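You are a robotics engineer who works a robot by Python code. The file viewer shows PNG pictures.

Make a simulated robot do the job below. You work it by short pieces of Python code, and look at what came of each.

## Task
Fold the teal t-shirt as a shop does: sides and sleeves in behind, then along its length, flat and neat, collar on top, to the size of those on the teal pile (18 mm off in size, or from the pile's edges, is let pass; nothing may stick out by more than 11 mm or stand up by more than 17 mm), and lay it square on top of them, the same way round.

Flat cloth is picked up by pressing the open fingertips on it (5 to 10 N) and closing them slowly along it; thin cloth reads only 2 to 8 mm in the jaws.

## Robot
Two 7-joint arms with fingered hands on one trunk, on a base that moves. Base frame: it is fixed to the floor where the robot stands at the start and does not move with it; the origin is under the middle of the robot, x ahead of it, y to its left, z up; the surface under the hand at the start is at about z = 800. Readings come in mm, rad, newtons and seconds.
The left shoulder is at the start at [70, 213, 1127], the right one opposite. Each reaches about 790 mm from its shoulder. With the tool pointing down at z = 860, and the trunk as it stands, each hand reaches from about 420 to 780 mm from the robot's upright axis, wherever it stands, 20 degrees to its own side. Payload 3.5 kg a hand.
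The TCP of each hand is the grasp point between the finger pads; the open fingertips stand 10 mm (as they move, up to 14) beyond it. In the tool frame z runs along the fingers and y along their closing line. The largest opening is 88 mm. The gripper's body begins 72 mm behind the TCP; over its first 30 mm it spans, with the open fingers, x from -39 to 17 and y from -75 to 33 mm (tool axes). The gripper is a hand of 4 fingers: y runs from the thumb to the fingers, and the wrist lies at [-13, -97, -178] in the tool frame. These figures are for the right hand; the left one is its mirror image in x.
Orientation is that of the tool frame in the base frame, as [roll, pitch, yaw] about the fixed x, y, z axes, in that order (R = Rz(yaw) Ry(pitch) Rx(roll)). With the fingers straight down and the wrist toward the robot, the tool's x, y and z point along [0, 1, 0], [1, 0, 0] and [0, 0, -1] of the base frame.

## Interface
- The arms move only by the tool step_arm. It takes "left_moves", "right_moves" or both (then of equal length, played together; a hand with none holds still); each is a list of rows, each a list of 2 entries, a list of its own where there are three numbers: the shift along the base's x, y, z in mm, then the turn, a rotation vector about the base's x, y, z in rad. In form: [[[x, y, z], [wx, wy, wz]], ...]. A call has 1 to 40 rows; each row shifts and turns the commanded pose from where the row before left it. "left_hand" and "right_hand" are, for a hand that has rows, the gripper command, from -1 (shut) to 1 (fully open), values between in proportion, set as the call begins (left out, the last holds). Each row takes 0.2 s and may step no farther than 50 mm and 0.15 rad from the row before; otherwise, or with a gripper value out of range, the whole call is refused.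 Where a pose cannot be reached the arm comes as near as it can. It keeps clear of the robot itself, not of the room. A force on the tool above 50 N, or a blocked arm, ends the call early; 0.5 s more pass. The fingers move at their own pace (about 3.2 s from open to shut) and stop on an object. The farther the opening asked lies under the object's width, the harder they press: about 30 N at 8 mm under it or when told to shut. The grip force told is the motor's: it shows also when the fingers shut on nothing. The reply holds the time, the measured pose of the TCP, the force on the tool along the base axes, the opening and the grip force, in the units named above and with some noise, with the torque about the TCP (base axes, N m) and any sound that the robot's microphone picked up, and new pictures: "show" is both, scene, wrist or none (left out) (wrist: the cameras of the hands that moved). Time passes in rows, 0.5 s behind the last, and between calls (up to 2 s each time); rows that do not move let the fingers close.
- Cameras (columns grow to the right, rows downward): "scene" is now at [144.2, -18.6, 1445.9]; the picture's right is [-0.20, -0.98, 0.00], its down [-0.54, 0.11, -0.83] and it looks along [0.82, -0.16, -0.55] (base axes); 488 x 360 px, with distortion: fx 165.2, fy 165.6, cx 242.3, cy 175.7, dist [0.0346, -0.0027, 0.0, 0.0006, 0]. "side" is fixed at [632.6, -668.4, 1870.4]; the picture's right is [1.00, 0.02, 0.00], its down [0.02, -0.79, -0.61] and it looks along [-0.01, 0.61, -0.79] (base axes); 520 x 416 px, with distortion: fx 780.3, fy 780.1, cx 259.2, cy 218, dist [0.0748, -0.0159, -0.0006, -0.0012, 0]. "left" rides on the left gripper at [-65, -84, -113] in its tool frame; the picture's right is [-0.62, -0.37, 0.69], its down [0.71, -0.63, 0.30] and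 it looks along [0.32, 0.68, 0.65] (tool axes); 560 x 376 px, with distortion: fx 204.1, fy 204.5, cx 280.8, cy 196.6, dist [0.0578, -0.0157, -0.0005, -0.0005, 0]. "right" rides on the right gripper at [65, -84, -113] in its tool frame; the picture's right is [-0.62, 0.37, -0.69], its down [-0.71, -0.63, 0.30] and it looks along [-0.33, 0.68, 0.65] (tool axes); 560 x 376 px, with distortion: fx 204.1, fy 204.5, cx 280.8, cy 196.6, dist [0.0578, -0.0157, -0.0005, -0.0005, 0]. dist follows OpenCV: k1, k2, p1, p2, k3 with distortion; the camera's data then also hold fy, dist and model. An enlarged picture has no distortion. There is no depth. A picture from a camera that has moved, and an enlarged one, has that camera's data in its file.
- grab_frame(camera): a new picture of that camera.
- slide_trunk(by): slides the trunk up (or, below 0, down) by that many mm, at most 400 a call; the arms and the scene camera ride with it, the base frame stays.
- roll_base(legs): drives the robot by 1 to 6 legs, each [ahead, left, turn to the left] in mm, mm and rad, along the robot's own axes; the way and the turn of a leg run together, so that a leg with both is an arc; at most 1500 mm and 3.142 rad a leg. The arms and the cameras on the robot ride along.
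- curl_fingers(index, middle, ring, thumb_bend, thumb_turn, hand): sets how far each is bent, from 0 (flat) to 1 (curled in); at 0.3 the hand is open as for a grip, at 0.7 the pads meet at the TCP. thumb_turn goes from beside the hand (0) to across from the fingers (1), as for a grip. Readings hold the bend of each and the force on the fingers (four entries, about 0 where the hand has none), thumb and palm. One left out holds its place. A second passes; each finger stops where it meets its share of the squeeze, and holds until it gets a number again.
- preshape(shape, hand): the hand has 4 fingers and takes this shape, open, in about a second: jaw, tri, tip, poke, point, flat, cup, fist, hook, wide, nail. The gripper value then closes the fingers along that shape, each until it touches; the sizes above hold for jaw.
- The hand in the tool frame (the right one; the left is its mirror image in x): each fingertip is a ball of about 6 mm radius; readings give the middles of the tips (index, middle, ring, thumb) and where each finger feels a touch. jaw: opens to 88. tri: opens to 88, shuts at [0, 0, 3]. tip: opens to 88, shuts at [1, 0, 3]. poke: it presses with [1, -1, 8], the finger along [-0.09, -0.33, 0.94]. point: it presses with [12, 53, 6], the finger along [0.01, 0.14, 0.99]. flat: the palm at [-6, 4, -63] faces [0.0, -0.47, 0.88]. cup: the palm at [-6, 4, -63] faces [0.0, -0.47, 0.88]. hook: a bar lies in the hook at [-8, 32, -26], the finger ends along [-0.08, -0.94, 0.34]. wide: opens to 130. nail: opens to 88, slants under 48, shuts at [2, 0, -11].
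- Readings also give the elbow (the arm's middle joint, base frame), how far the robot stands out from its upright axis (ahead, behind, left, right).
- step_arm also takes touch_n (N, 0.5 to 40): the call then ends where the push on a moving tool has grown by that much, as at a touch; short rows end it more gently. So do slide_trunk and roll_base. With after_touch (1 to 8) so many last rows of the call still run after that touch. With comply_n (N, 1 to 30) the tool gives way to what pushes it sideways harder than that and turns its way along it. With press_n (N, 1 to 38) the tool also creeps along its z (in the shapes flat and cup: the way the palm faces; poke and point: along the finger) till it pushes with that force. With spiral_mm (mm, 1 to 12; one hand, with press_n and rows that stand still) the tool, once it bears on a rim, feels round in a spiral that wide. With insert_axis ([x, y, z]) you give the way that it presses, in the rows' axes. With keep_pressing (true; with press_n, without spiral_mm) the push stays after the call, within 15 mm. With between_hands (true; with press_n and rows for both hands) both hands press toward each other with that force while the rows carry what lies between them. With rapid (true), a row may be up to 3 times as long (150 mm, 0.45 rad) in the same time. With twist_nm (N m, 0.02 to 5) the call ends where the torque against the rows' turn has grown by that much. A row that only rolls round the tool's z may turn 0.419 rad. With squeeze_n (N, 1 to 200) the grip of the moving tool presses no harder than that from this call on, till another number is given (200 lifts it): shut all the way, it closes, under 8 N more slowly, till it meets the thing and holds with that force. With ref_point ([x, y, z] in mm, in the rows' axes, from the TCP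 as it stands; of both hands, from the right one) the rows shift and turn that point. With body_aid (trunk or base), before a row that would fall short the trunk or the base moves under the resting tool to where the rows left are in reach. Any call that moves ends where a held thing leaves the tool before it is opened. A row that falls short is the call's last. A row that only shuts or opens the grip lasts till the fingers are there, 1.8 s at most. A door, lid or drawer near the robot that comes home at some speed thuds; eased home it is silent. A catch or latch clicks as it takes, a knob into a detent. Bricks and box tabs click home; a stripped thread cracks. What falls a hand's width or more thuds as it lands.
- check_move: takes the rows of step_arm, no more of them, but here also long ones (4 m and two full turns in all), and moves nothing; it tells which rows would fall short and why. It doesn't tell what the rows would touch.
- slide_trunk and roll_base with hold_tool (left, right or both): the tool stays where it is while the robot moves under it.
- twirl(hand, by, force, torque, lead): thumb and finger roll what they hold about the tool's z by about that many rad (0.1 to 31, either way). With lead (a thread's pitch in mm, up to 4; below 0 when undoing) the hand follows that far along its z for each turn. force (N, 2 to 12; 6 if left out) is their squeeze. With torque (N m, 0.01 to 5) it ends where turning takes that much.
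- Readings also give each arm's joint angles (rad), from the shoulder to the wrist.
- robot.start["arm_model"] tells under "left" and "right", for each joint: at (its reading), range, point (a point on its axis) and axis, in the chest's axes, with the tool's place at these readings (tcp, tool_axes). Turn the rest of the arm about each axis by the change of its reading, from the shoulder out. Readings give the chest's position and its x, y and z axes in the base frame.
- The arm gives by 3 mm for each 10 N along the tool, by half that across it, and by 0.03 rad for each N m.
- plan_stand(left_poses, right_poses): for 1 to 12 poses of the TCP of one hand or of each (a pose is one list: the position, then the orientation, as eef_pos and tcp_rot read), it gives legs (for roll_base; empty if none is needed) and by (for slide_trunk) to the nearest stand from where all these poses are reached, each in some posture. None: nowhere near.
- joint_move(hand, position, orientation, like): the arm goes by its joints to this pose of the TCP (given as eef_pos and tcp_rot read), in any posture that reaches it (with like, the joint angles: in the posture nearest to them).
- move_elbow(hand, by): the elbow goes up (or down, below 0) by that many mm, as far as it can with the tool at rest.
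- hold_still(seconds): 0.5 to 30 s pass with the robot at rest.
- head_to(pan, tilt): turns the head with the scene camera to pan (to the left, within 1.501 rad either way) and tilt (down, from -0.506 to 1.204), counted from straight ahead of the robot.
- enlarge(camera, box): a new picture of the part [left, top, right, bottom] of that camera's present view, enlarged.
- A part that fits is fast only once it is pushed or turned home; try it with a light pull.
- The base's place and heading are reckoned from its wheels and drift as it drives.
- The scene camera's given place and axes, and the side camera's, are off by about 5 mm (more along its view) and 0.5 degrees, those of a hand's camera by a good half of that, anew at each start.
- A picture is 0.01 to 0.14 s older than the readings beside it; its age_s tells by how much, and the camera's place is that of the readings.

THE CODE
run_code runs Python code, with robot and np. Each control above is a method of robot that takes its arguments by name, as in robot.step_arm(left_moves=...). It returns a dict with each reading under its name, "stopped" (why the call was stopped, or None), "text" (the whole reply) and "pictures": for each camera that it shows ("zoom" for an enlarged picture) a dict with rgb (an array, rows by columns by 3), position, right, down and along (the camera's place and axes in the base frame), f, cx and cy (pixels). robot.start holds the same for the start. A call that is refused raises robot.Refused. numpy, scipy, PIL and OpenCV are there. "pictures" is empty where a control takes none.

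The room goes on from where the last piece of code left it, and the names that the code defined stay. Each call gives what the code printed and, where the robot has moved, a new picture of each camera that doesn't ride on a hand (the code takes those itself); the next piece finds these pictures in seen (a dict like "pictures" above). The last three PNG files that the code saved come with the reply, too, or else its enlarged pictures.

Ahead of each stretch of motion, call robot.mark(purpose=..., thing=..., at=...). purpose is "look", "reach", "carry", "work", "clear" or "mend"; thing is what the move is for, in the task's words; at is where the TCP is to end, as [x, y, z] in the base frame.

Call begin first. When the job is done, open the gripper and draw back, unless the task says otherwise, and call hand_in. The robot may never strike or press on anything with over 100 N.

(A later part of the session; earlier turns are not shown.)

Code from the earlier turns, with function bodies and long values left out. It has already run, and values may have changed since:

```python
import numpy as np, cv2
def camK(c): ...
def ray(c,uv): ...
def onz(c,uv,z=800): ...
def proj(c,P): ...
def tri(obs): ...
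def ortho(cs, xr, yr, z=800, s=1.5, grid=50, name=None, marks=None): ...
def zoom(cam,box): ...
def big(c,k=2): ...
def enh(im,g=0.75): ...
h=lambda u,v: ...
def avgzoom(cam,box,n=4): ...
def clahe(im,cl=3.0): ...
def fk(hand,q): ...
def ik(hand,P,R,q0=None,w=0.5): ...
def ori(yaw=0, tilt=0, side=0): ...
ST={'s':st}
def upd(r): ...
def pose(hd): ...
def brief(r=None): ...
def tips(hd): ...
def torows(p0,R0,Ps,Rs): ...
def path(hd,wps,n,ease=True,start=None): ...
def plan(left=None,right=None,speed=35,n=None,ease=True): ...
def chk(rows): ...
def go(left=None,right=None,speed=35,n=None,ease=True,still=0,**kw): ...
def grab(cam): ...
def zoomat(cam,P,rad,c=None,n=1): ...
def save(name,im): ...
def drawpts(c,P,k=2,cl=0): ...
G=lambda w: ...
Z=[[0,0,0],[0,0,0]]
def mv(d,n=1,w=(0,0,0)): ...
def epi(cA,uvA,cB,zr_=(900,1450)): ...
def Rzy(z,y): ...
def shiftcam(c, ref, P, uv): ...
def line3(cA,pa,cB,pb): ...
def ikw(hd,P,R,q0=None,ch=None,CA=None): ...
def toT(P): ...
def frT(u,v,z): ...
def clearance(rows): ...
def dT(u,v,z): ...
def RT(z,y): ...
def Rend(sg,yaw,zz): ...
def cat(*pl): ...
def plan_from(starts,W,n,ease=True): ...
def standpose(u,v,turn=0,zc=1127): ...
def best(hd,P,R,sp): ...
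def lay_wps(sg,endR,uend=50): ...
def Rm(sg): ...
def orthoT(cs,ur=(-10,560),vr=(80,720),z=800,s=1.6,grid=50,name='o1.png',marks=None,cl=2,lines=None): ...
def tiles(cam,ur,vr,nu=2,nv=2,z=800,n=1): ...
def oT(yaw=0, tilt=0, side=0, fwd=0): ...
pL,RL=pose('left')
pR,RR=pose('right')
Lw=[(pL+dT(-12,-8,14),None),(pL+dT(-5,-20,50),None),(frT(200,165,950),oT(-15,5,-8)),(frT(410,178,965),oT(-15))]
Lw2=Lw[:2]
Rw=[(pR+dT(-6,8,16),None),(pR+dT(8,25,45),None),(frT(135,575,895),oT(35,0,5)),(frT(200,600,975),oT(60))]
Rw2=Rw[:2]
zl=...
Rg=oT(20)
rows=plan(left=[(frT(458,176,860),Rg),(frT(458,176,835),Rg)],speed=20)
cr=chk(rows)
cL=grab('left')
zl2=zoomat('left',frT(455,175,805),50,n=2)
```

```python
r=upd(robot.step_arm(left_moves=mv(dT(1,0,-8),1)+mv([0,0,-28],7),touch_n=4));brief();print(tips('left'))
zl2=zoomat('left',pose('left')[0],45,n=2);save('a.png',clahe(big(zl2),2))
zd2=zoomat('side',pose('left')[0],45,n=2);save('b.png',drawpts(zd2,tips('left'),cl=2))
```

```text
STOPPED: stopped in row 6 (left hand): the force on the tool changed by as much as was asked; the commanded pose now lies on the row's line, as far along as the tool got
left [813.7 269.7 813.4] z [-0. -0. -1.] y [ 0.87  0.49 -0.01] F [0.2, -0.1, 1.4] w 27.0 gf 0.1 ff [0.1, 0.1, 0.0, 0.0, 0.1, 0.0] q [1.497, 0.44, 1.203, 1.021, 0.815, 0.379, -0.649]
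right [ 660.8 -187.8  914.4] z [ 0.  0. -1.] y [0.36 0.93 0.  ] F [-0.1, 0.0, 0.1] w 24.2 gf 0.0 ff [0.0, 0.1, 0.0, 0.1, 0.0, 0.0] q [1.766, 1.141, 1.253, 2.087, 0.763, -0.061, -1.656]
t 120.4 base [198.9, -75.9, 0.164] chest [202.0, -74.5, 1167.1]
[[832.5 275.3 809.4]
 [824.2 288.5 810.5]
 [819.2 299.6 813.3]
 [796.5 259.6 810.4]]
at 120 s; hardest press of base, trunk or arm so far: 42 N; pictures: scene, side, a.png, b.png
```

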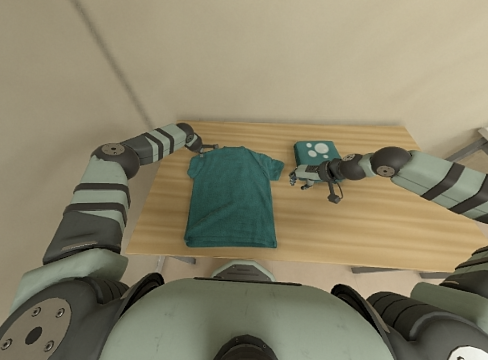

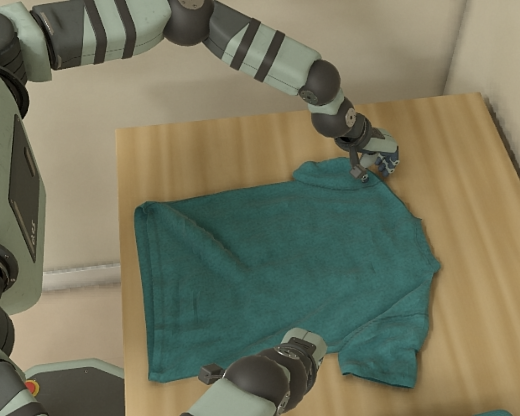

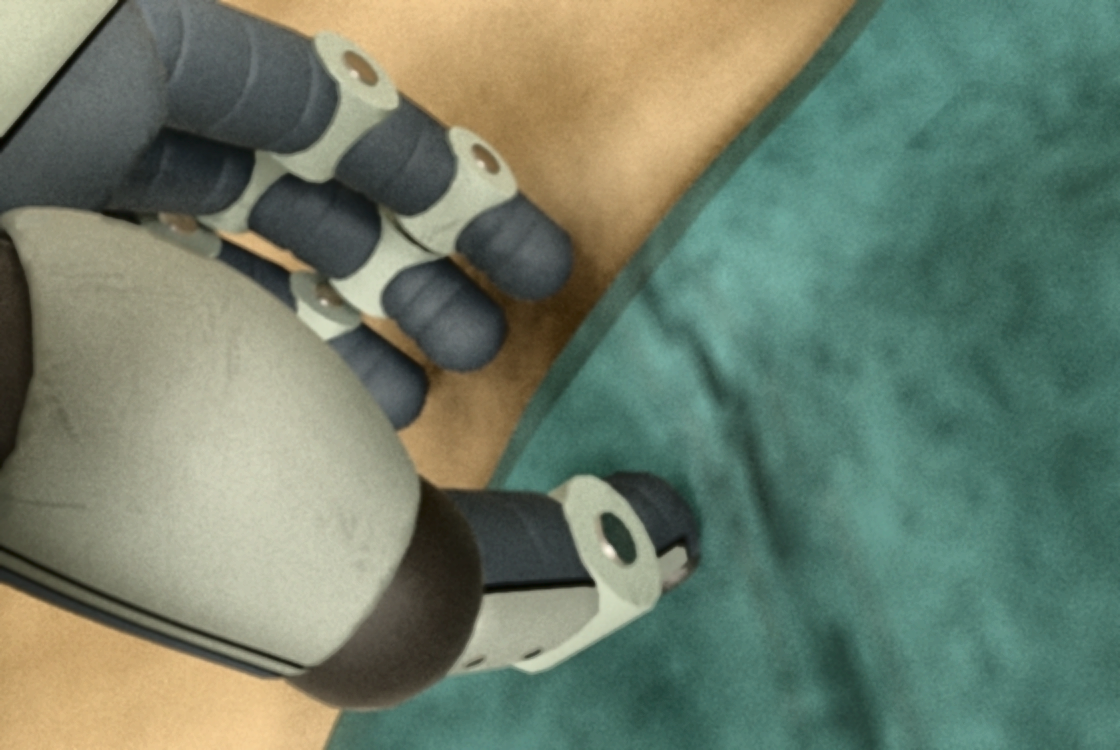

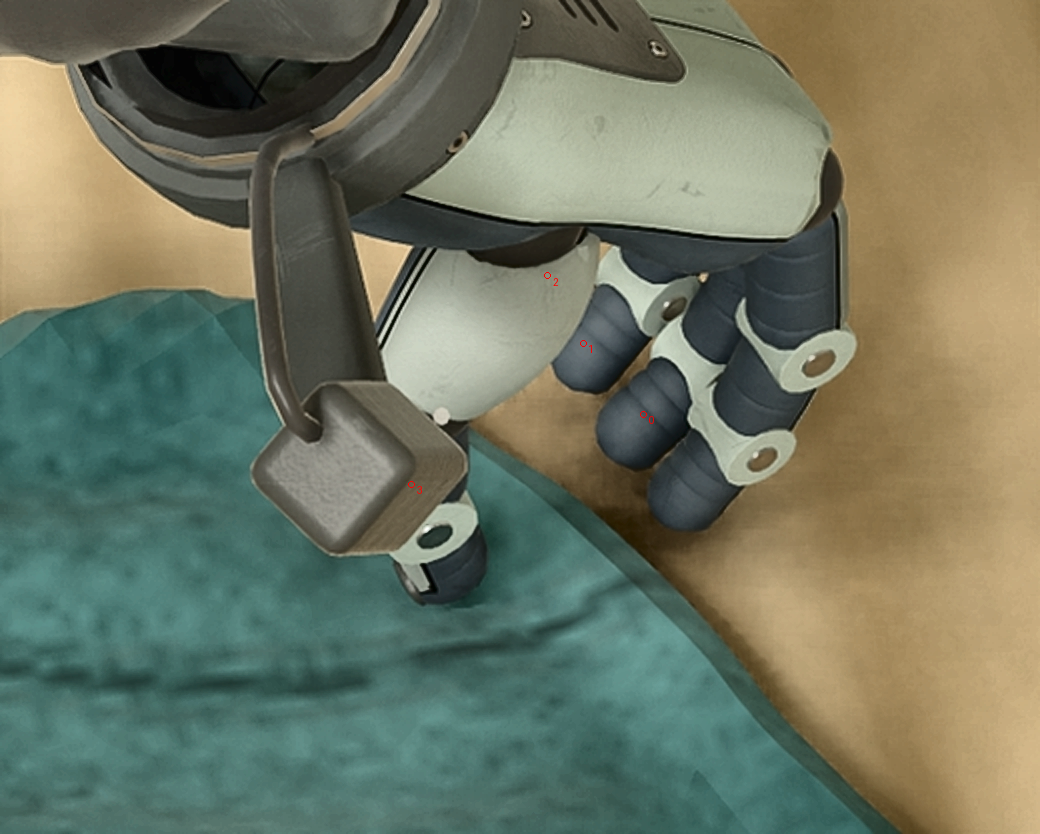

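```python
r=upd(robot.step_arm(left_moves=[Z]*4,press_n=6));brief()
r=upd(robot.step_arm(left_moves=[Z]*7,press_n=6,left_hand=-1));brief();print(r['left_fingertips'])
zl2=zoomat('left',pose('left')[0],45,n=2);save('a.png',clahe(big(zl2),2))
zd2=zoomat('side',pose('left')[0],45,n=2);save('b.png',clahe(big(zd2),2))
```

```text
left [813.9 269.9 812.9] z [-0. -0. -1.] y [ 0.87  0.49 -0.01] F [-0.6, -0.4, 5.4] w 27.6 gf 0.1 ff [0.0, 0.0, 0.0, 0.0, 0.1, 0.1] q [1.496, 0.436, 1.201, 1.012, 0.812, 0.375, -0.651]
right [ 660.5 -188.3  914.7] z [ 0.  0. -1.] y [0.36 0.93 0.  ] F [-0.2, -0.2, 0.2] w 24.2 gf 0.2 ff [0.1, 0.1, 0.0, 0.1, 0.0, 0.0] q [1.765, 1.14, 1.253, 2.086, 0.761, -0.061, -1.656]
t 121.4 base [198.9, -75.9, 0.164] chest [201.1, -75.4, 1167.5]
left [813.9 270.  812.9] z [-0. -0. -1.] y [ 0.87  0.49 -0.  ] F [-1.4, 0.3, 6.2] w 0.0 gf 29.4 ff [0.1, 0.0, 0.0, 0.0, 0.1, 0.0] q [1.496, 0.436, 1.201, 1.012, 0.81, 0.377, -0.649]
right [ 660.6 -188.1  914.7] z [ 0.  0. -1.] y [0.36 0.93 0.  ] F [-0.1, -0.2, 0.2] w 24.2 gf 0.0 ff [0.1, 0.0, 0.1, 0.0, 0.0, 0.1] q [1.765, 1.14, 1.253, 2.086, 0.761, -0.061, -1.656]
t 124.7 base [198.9, -75.9, 0.164] chest [201.0, -75.2, 1167.4]
[[-5.8, 3.9, 3.9], [9.3, -0.4, 4.6], [23.8, -1.7, 0.3], [-0.4, -6.9, 2.4]]
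at 125 s; hardest press of base, trunk or arm so far: 42 N; pictures: scene, side, a.png, b.png
```

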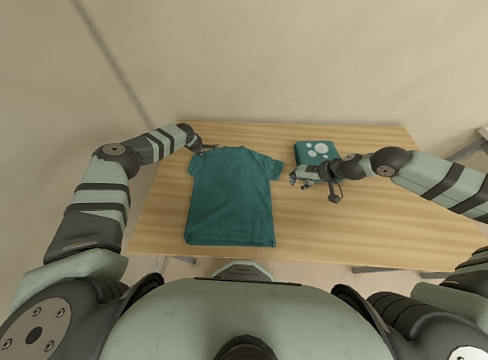

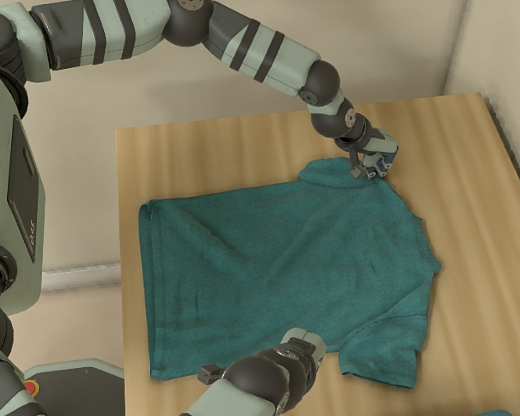

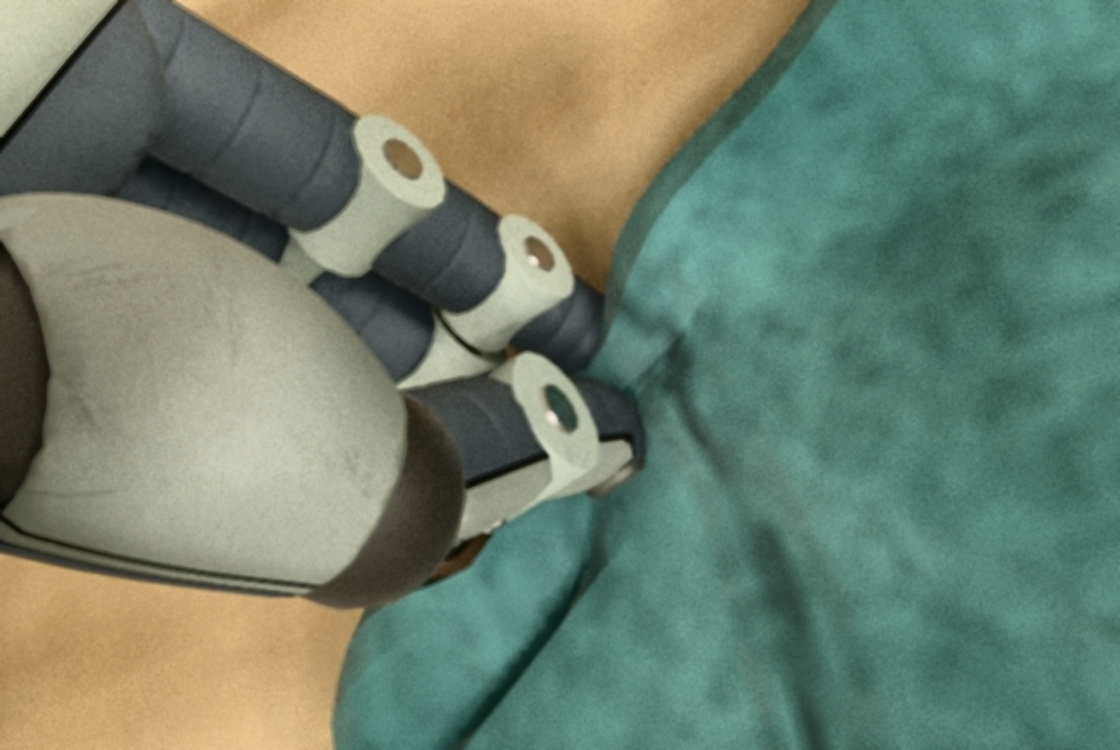

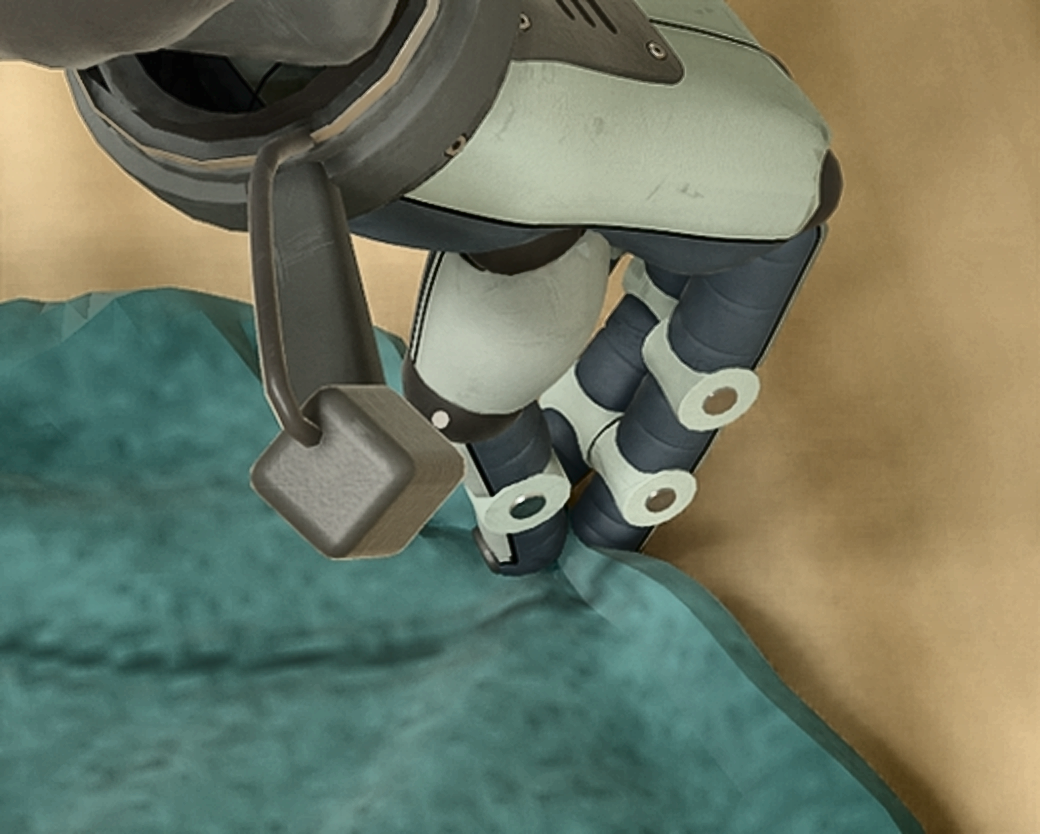

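```python
robot.mark(purpose='work',thing='teal t-shirt (free the left sleeve)',at=list(map(float,frT(438,200,895))))
r=go(left=[(frT(455,179,840),None),(frT(436,202,895),None)],speed=14,still=2);brief()
zl2=zoomat('left',frT(410,170,850),90,n=2);save('a.png',clahe(big(zl2),2))
zd2=zoomat('side',frT(400,180,830),120,n=2);save('b.png',clahe(big(zd2),2))
zs2=zoomat('scene',frT(400,180,830),120,n=2);save('c.png',clahe(big(zs2),2))
```

```text
left [794.2 238.8 891.8] z [-0. -0. -1.] y [ 0.87  0.49 -0.  ] F [0.3, -0.2, 0.3] w 0.0 gf 29.8 ff [0.1, 0.0, 0.0, 0.0, 0.0, 0.1] q [1.672, 0.494, 1.257, 1.29, 1.061, 0.424, -0.463]
right [ 660.9 -187.9  914.6] z [ 0.  0. -1.] y [0.36 0.93 0.  ] F [-0.3, -0.1, 0.3] w 24.2 gf 0.0 ff [0.0, 0.1, 0.0, 0.0, 0.0, 0.0] q [1.766, 1.141, 1.253, 2.087, 0.763, -0.061, -1.656]
t 127.4 base [198.9, -75.9, 0.164] chest [202.2, -74.9, 1167.2]
at 128 s; hardest press of base, trunk or arm so far: 42 N; pictures: scene, side, a.png, b.png, c.png
```

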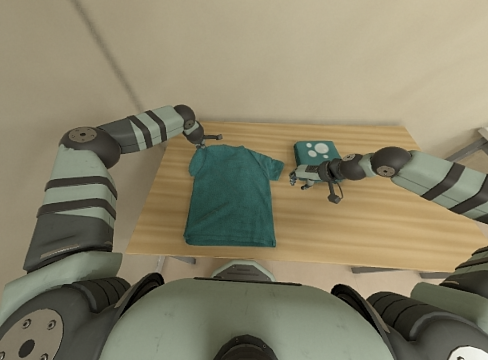

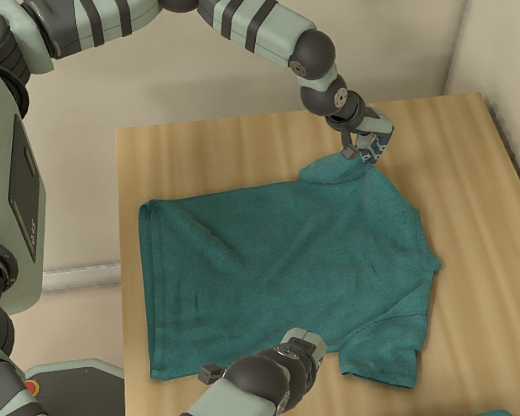

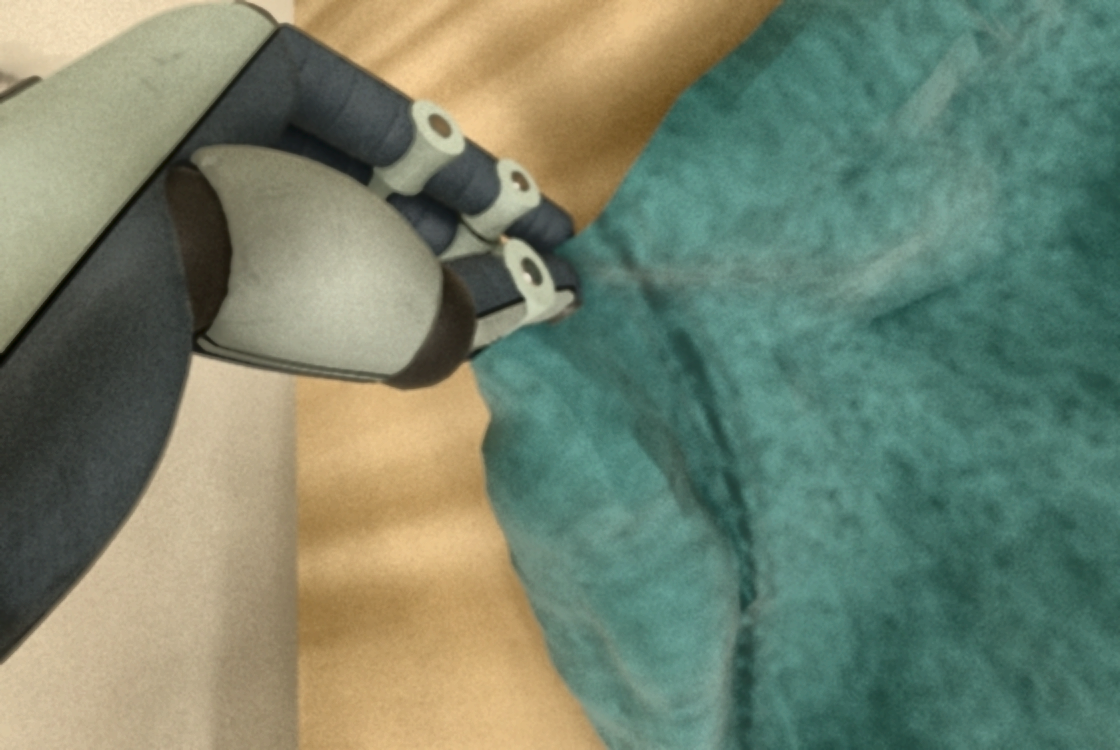

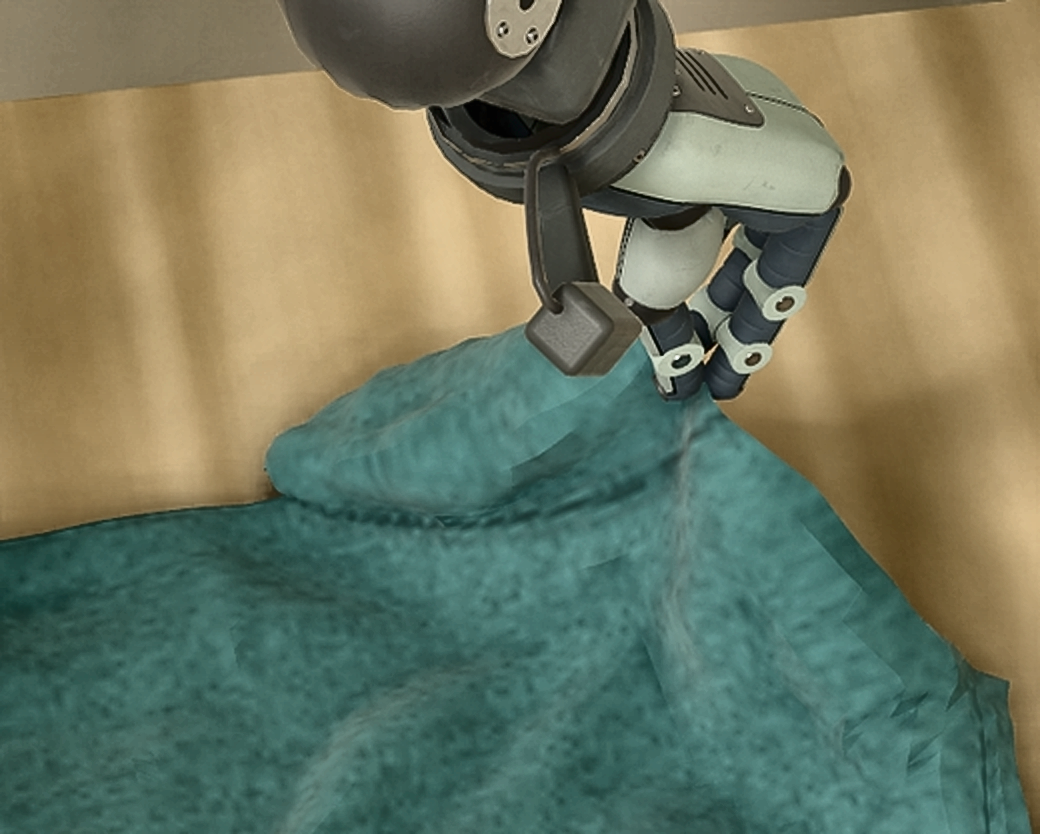

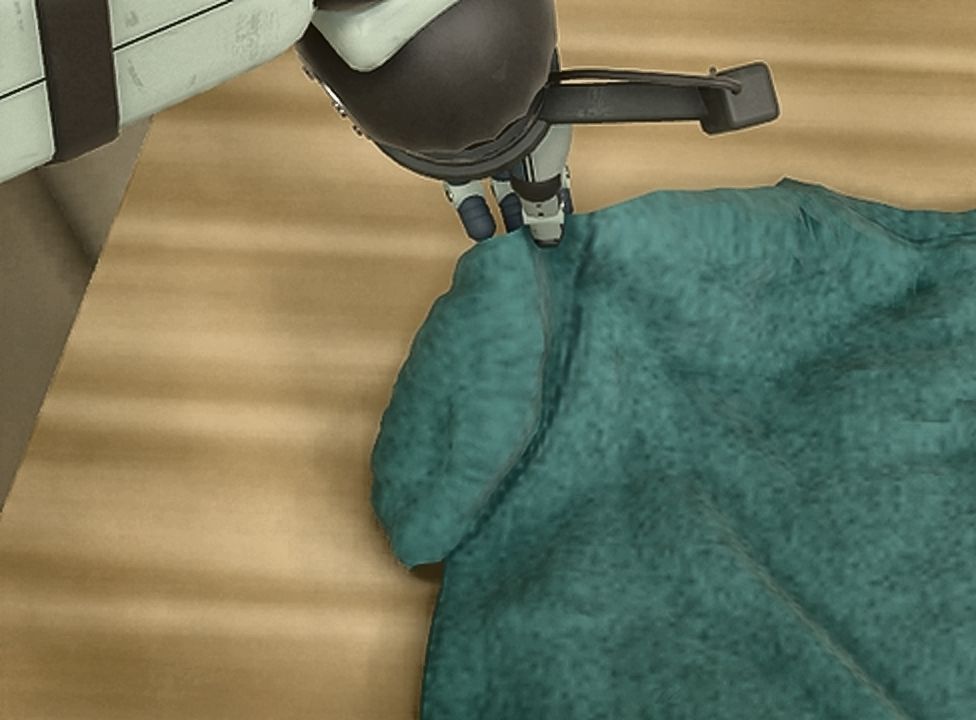

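```python
rows=plan(left=[(frT(415,228,925),oT(20,0,10)),(frT(395,272,915),oT(20,0,20))],speed=16);cr=chk(rows)
if 'every row' in cr['text']:
    rows['left_moves']+=[Z]*2
    r=upd(robot.step_arm(**rows));brief()
    zl2=zoomat('left',frT(380,220,850),100,n=2);save('a.png',clahe(big(zl2),2))
    zd2=zoomat('side',frT(390,220,830),130,n=2);save('b.png',clahe(big(zd2),2))
    zs2=zoomat('scene',frT(390,220,830),130,n=2);save('c.png',clahe(big(zs2),2))
```

```text
every row is in reach
left fingertips at the last pose, as now bent (base frame): [[770.0, 163.0, 909.0], [759.0, 172.0, 914.0], [752.0, 183.0, 923.0], [758.0, 162.0, 913.0]]
left [764.5 164.6 914.9] z [-0.17  0.3  -0.94] y [ 0.87  0.48 -0.  ] F [0.3, 0.5, 0.2] w 0.0 gf 30.2 ff [0.0, 0.0, 0.1, 0.1, 0.1, 0.1] q [1.822, 0.026, 0.986, 1.178, 1.377, 0.232, -0.194]
right [ 660.9 -188.3  914.5] z [ 0.  0. -1.] y [0.36 0.93 0.  ] F [-0.2, -0.1, 0.3] w 24.2 gf 0.0 ff [0.0, 0.0, 0.1, 0.1, 0.0, 0.0] q [1.766, 1.141, 1.253, 2.087, 0.763, -0.061, -1.656]
t 130.3 base [198.9, -75.9, 0.164] chest [202.2, -75.5, 1167.5]
at 130 s; hardest press of base, trunk or arm so far: 42 N; pictures: scene, side, a.png, b.png, c.png
```

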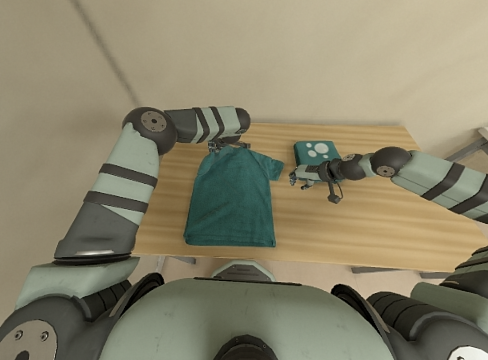

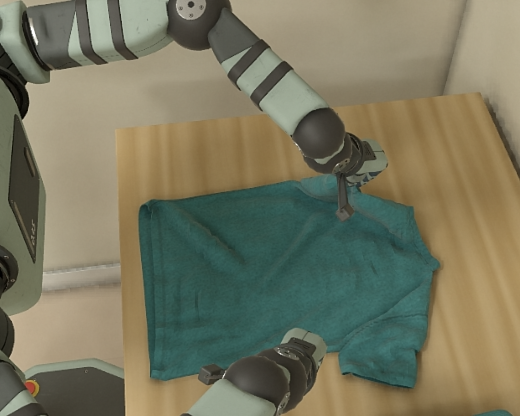

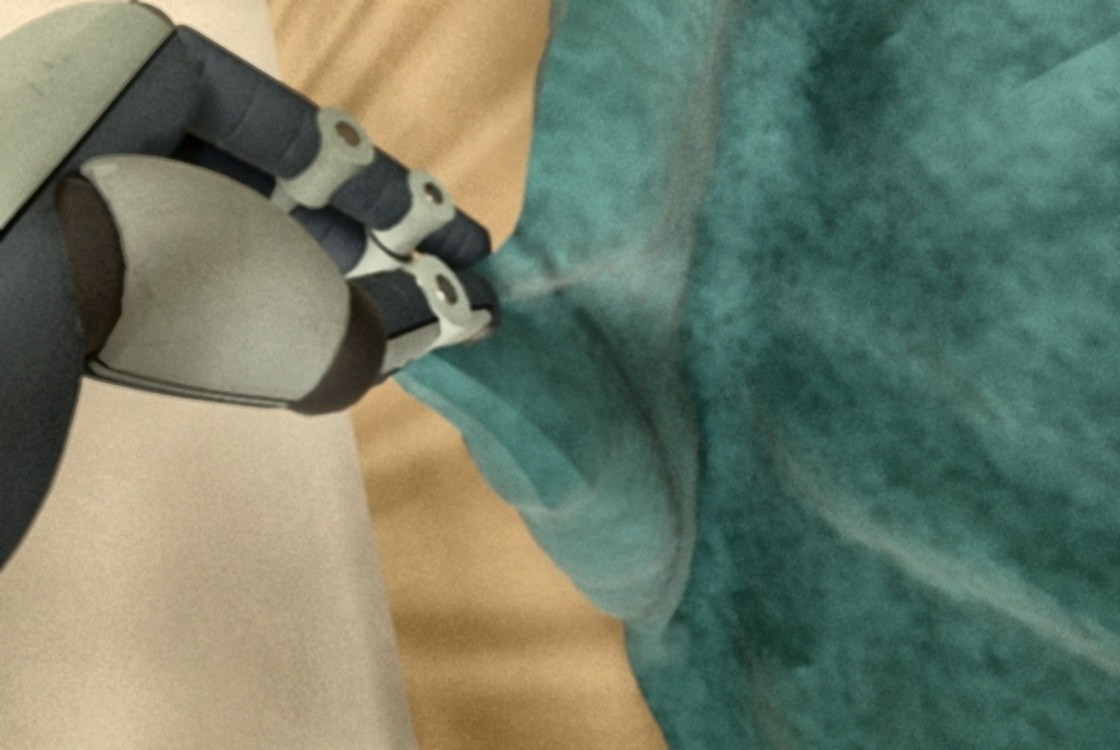

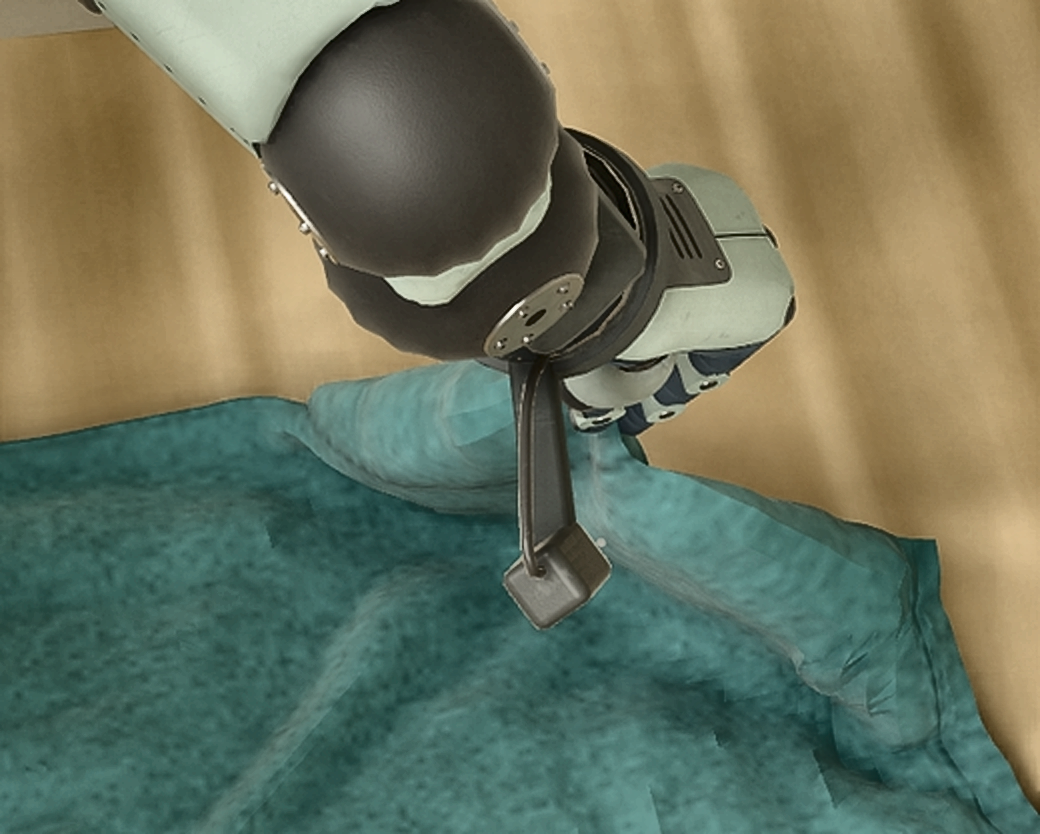

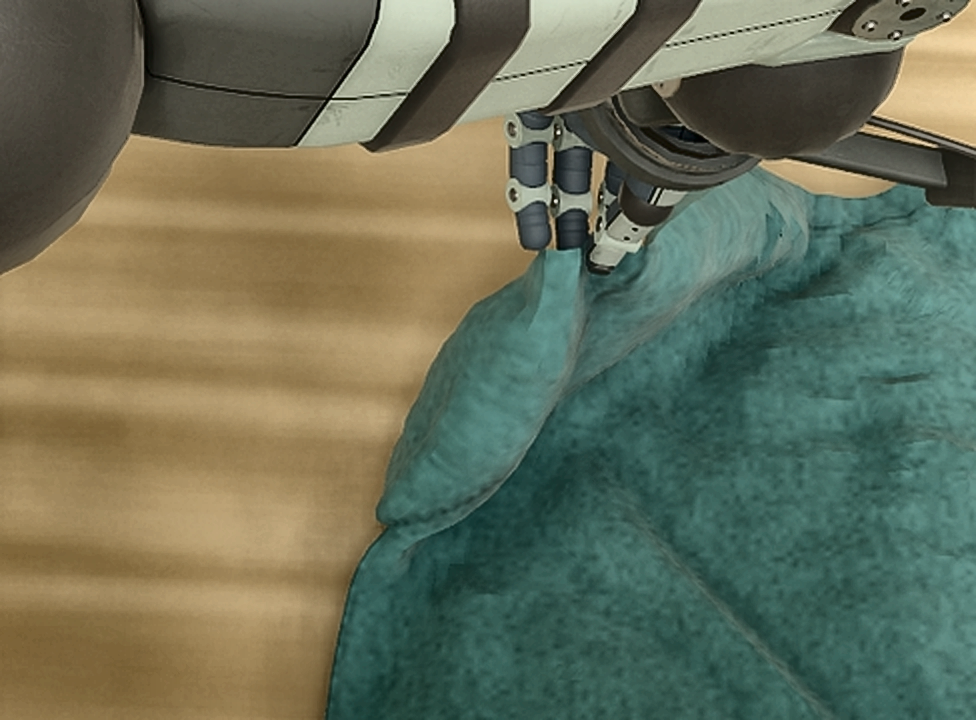

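```python
rows=plan(left=[(frT(402,298,880),oT(12,0,10)),(frT(412,330,835),oT(5,0,0))],speed=14);cr=chk(rows)
if 'every row' in cr['text']:
    r=upd(robot.step_arm(**rows));brief()
    zl2=zoomat('left',frT(400,240,820),100,n=2);save('a.png',clahe(big(zl2),2))
    zd2=zoomat('side',frT(400,250,820),130,n=2);save('b.png',clahe(big(zd2),2))
    zs2=zoomat('scene',frT(400,250,820),130,n=2);save('c.png',clahe(big(zs2),2))
```

```text
every row is in reach
left fingertips at the last pose, as now bent (base frame): [[796.0, 104.0, 831.0], [788.0, 117.0, 831.0], [783.0, 132.0, 835.0], [784.0, 107.0, 833.0]]
left [791.7 109.9 834.7] z [ 0.  0. -1.] y [0.97 0.25 0.  ] F [0.0, 0.2, 0.2] w 0.0 gf 29.8 ff [0.1, 0.1, 0.0, 0.1, 0.0, 0.1] q [1.714, 0.182, 0.918, 1.325, 0.796, 0.342, -0.309]
right [ 661.  -188.3  914.5] z [ 0.  0. -1.] y [0.36 0.93 0.  ] F [-0.1, 0.0, 0.3] w 24.2 gf 0.2 ff [0.0, 0.0, 0.0, 0.1, 0.0, 0.0] q [1.766, 1.141, 1.253, 2.087, 0.763, -0.061, -1.656]
t 132.7 base [198.9, -75.9, 0.164] chest [202.1, -75.2, 1167.3]
at 133 s; hardest press of base, trunk or arm so far: 42 N; pictures: scene, side, a.png, b.png, c.png
```

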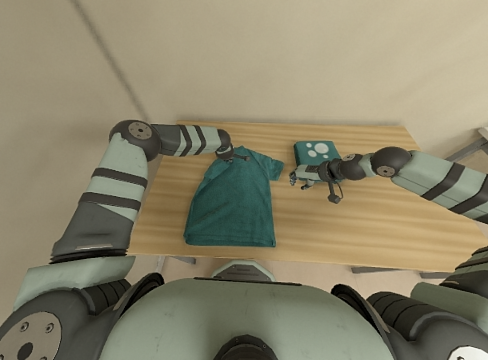

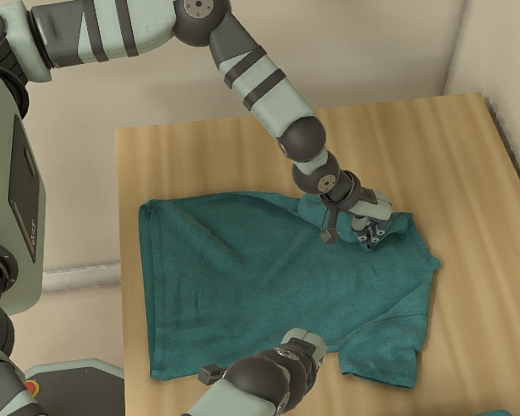

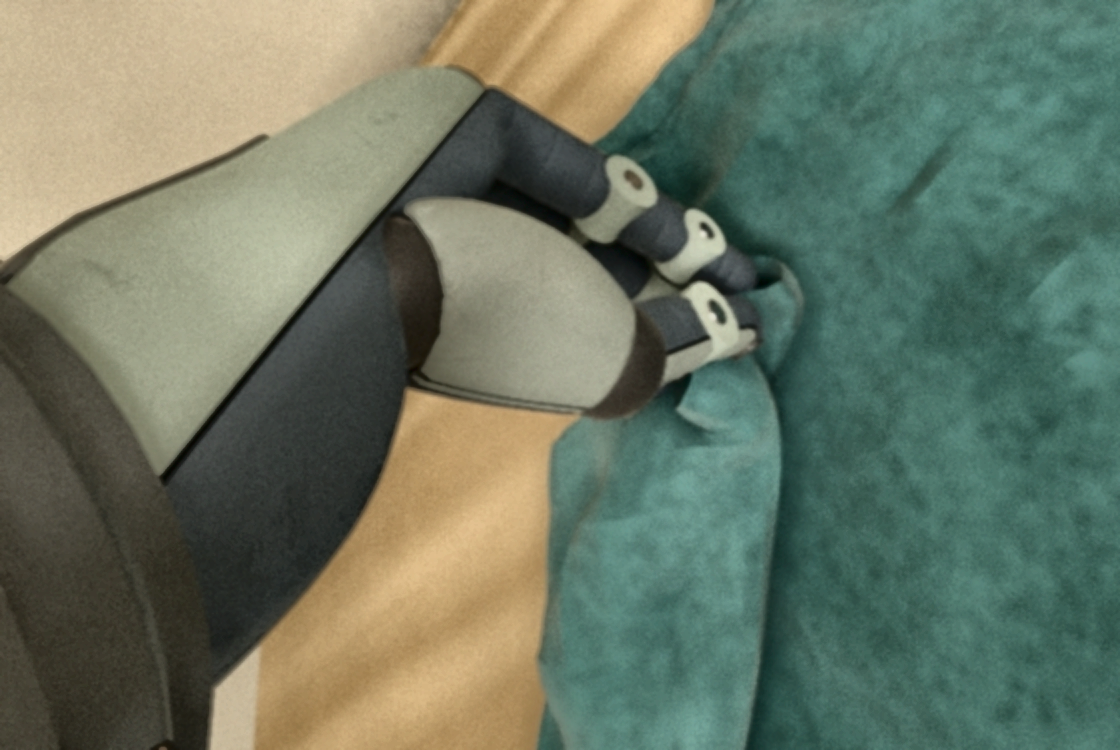

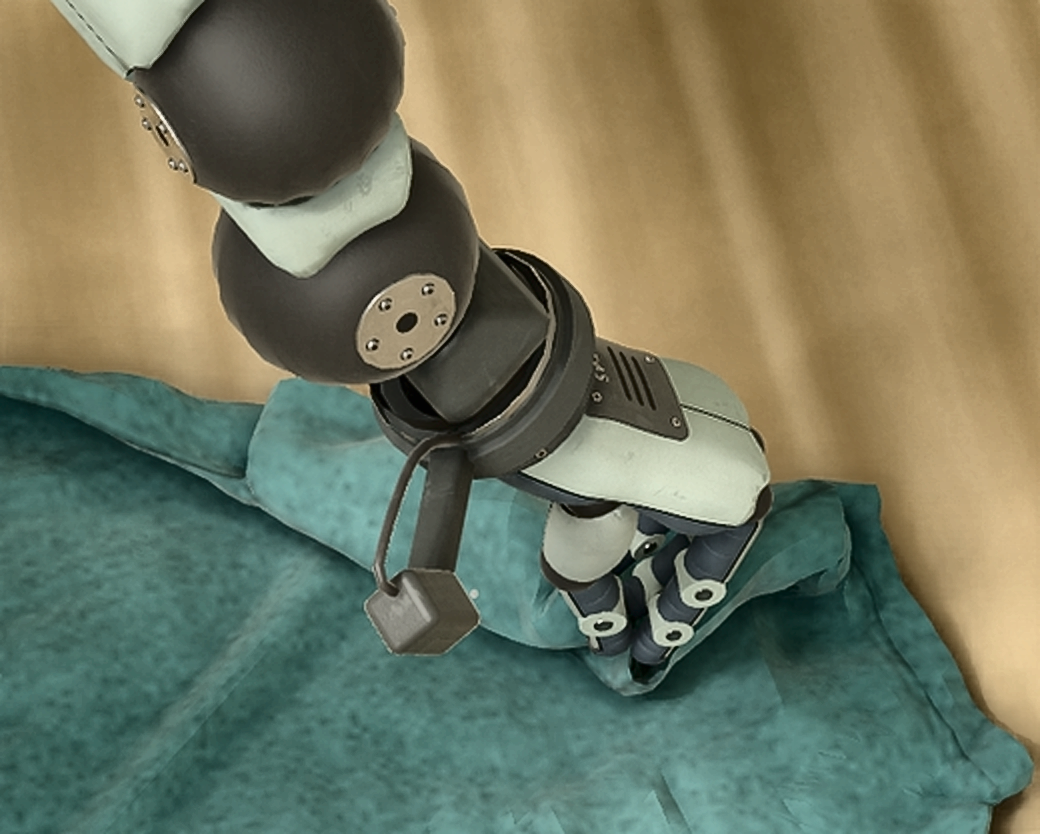

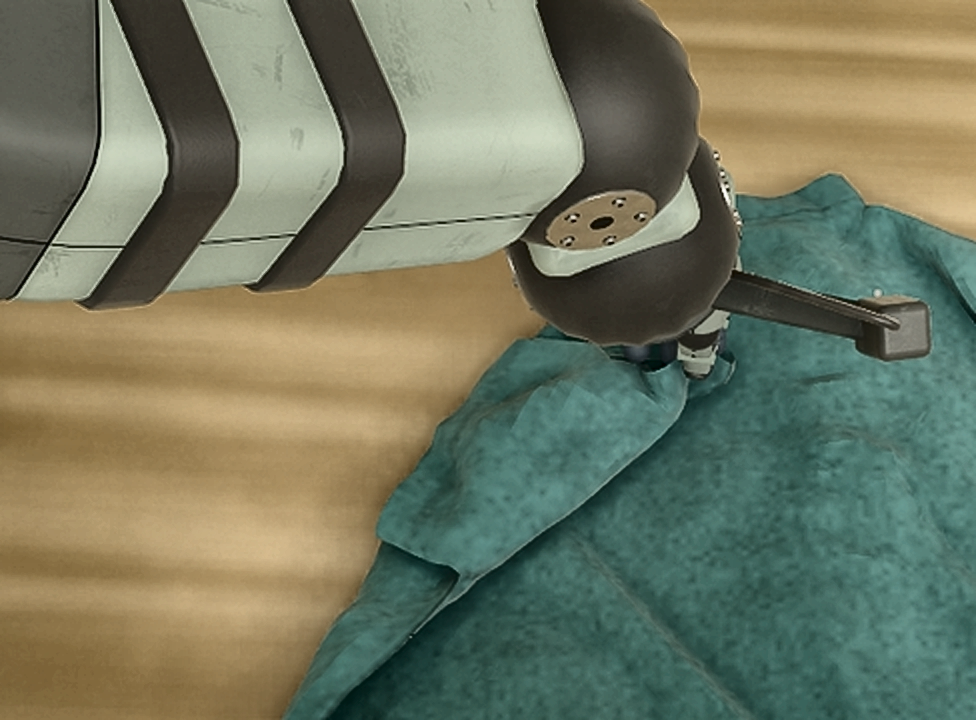

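```python
robot.mark(purpose='reach',thing='teal t-shirt (left sleeve end)',at=list(map(float,frT(390,250,815))))
r=upd(robot.step_arm(left_moves=[Z]*2+mv([0,0,10],2),left_hand=G(26)))
rows=plan(left=[(frT(412,328,875),None),(frT(400,215,900),oT(-65,0,0,8))],speed=26);cr=chk(rows)
if 'every row' in cr['text']:
    r=upd(robot.step_arm(**rows));brief()
    zl2=zoomat('left',frT(380,250,810),80,n=2);save('a.png',clahe(big(zl2),2))
    TS=tiles('scene',(200,540),(110,450));TD=tiles('side',(200,540),(110,450))
    orthoT(TS,ur=(200,540),vr=(110,450),z=805,s=2.4,grid=20,name='o1.png');orthoT(TD,ur=(200,540),vr=(110,450),z=805,s=2.4,grid=20,name='o2.png')
```

```text
every row is in reach
left fingertips at the last pose, as now bent (base frame): [[768.0, 202.0, 897.0], [780.0, 209.0, 899.0], [791.0, 216.0, 903.0], [750.0, 237.0, 895.0]]
left [760.7 219.8 898.9] z [ 0.13  0.02 -0.99] y [ 0.55 -0.83  0.06] F [0.3, -0.2, 0.3] w 26.0 gf 0.0 ff [0.0, 0.0, 0.1, 0.0, 0.1, 0.1] q [1.932, 0.618, 0.613, 1.363, 0.089, -0.476, -1.635]
right [ 660.8 -187.5  914.6] z [ 0.  0. -1.] y [0.36 0.93 0.  ] F [0.0, 0.0, 0.1] w 24.2 gf 0.0 ff [0.0, 0.1, 0.0, 0.0, 0.1, 0.1] q [1.766, 1.141, 1.253, 2.087, 0.763, -0.061, -1.656]
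t 138.6 base [198.9, -75.9, 0.164] chest [201.7, -74.3, 1167.1]
at 139 s; hardest press of base, trunk or arm so far: 42 N; pictures: scene, side, a.png, o1.png, o2.png
```

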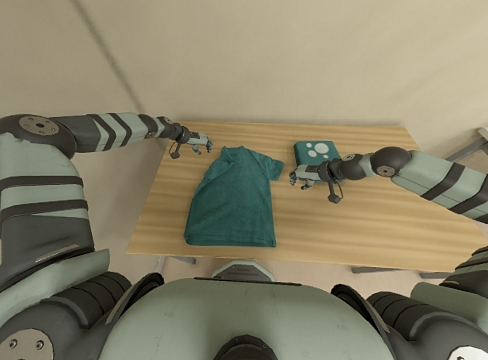

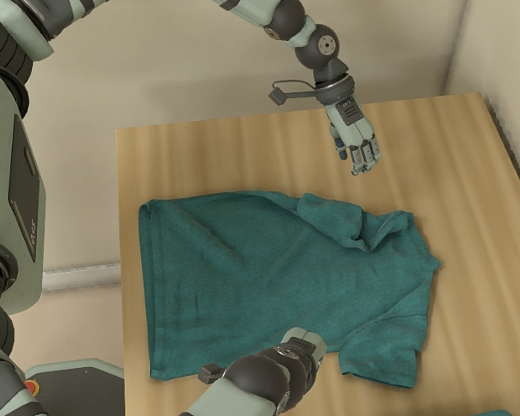

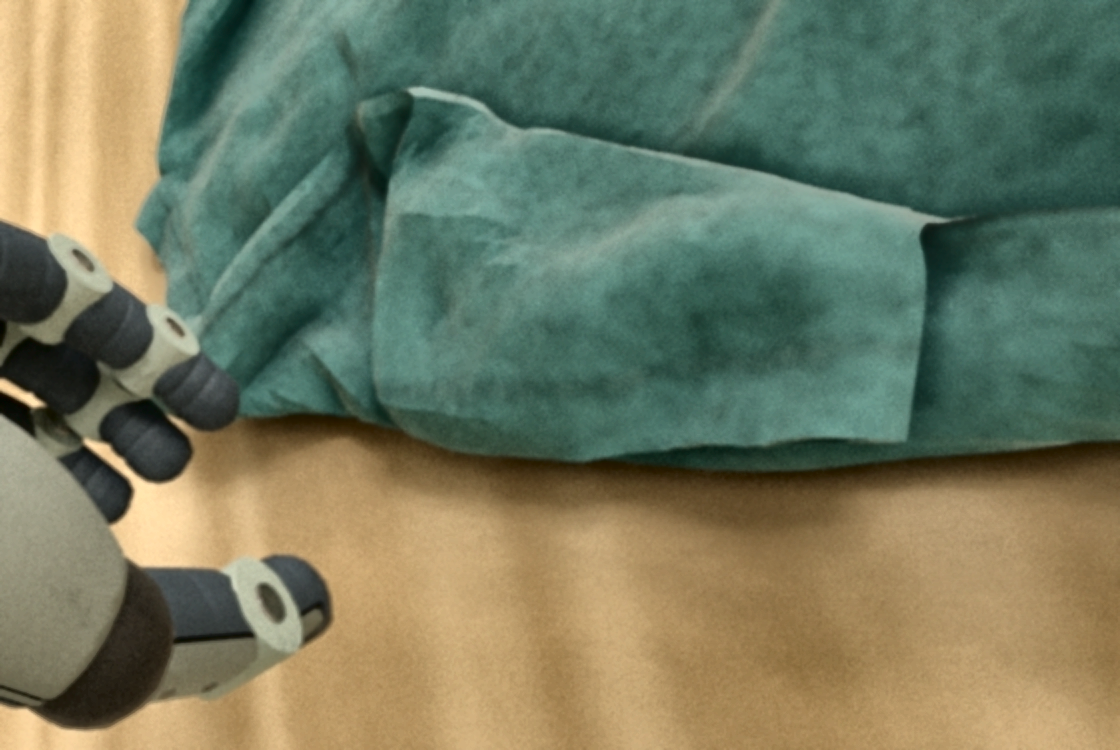

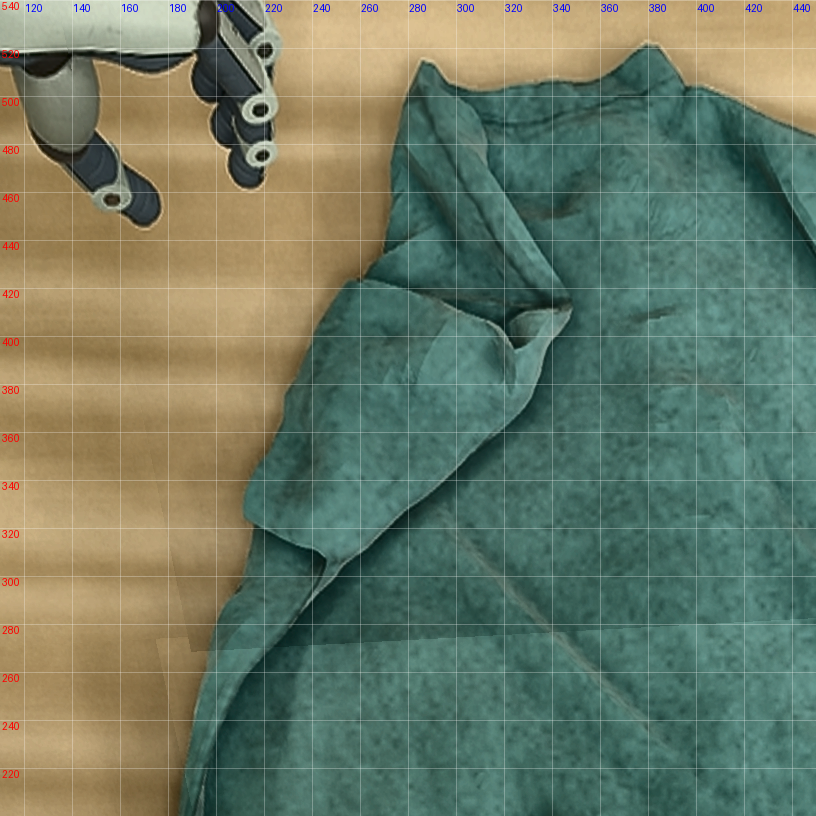

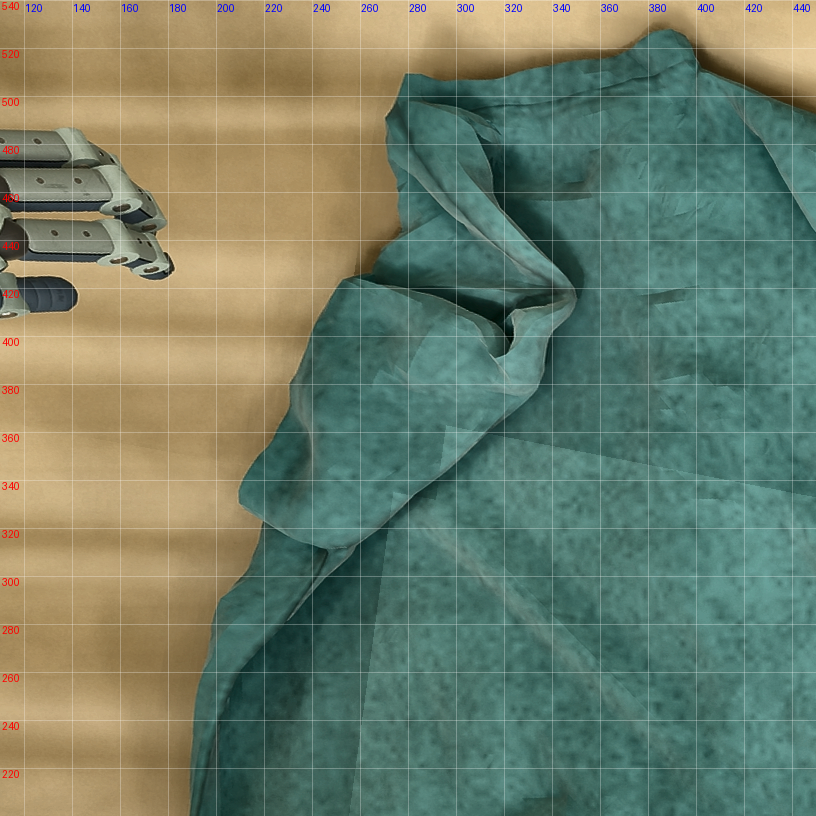

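```python
Rg=oT(-98,0,0,4)
rows=plan(left=[(frT(404,238,838),Rg)],speed=22);cr=chk(rows)
if 'every row' in cr['text']:
    r=upd(robot.step_arm(**rows));brief();print(toT(tips('left')).round(1))
    zl3=zoomat('left',frT(400,245,810),50,n=4);save('a.png',clahe(big(zl3),2))
    zd2=zoomat('side',frT(400,245,815),50,n=2);save('b.png',drawpts(zd2,tips('left'),cl=2))
    zs2=zoomat('scene',frT(400,245,815),50,n=2);save('c.png',drawpts(zs2,tips('left'),cl=2))
```

```text
every row is in reach
left fingertips at the last pose, as now bent (base frame): [[765.0, 180.0, 835.0], [779.0, 180.0, 836.0], [792.0, 180.0, 840.0], [769.0, 219.0, 836.0]]
left [769.4 199.6 838.1] z [ 0.07  0.01 -1.  ] y [ 0.02 -1.   -0.01] F [0.2, -0.1, 0.5] w 26.0 gf 0.1 ff [0.0, 0.1, 0.0, 0.0, 0.1, 0.1] q [1.611, 0.319, 0.557, 0.733, -0.089, -1.079, -1.899]
right [ 660.9 -187.9  914.6] z [ 0.  0. -1.] y [0.36 0.93 0.  ] F [-0.1, 0.0, 0.0] w 24.2 gf 0.0 ff [0.1, 0.0, 0.0, 0.0, 0.0, 0.0] q [1.766, 1.141, 1.253, 2.089, 0.763, -0.061, -1.656]
t 141.0 base [198.9, -75.9, 0.164] chest [202.1, -74.6, 1167.1]
[[397.4 255.4 835. ]
 [411.1 259.  835.5]
 [424.6 260.  839. ]
 [408.2 218.2 834.9]]
at 141 s; hardest press of base, trunk or arm so far: 42 N; pictures: scene, side, a.png, b.png, c.png
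```

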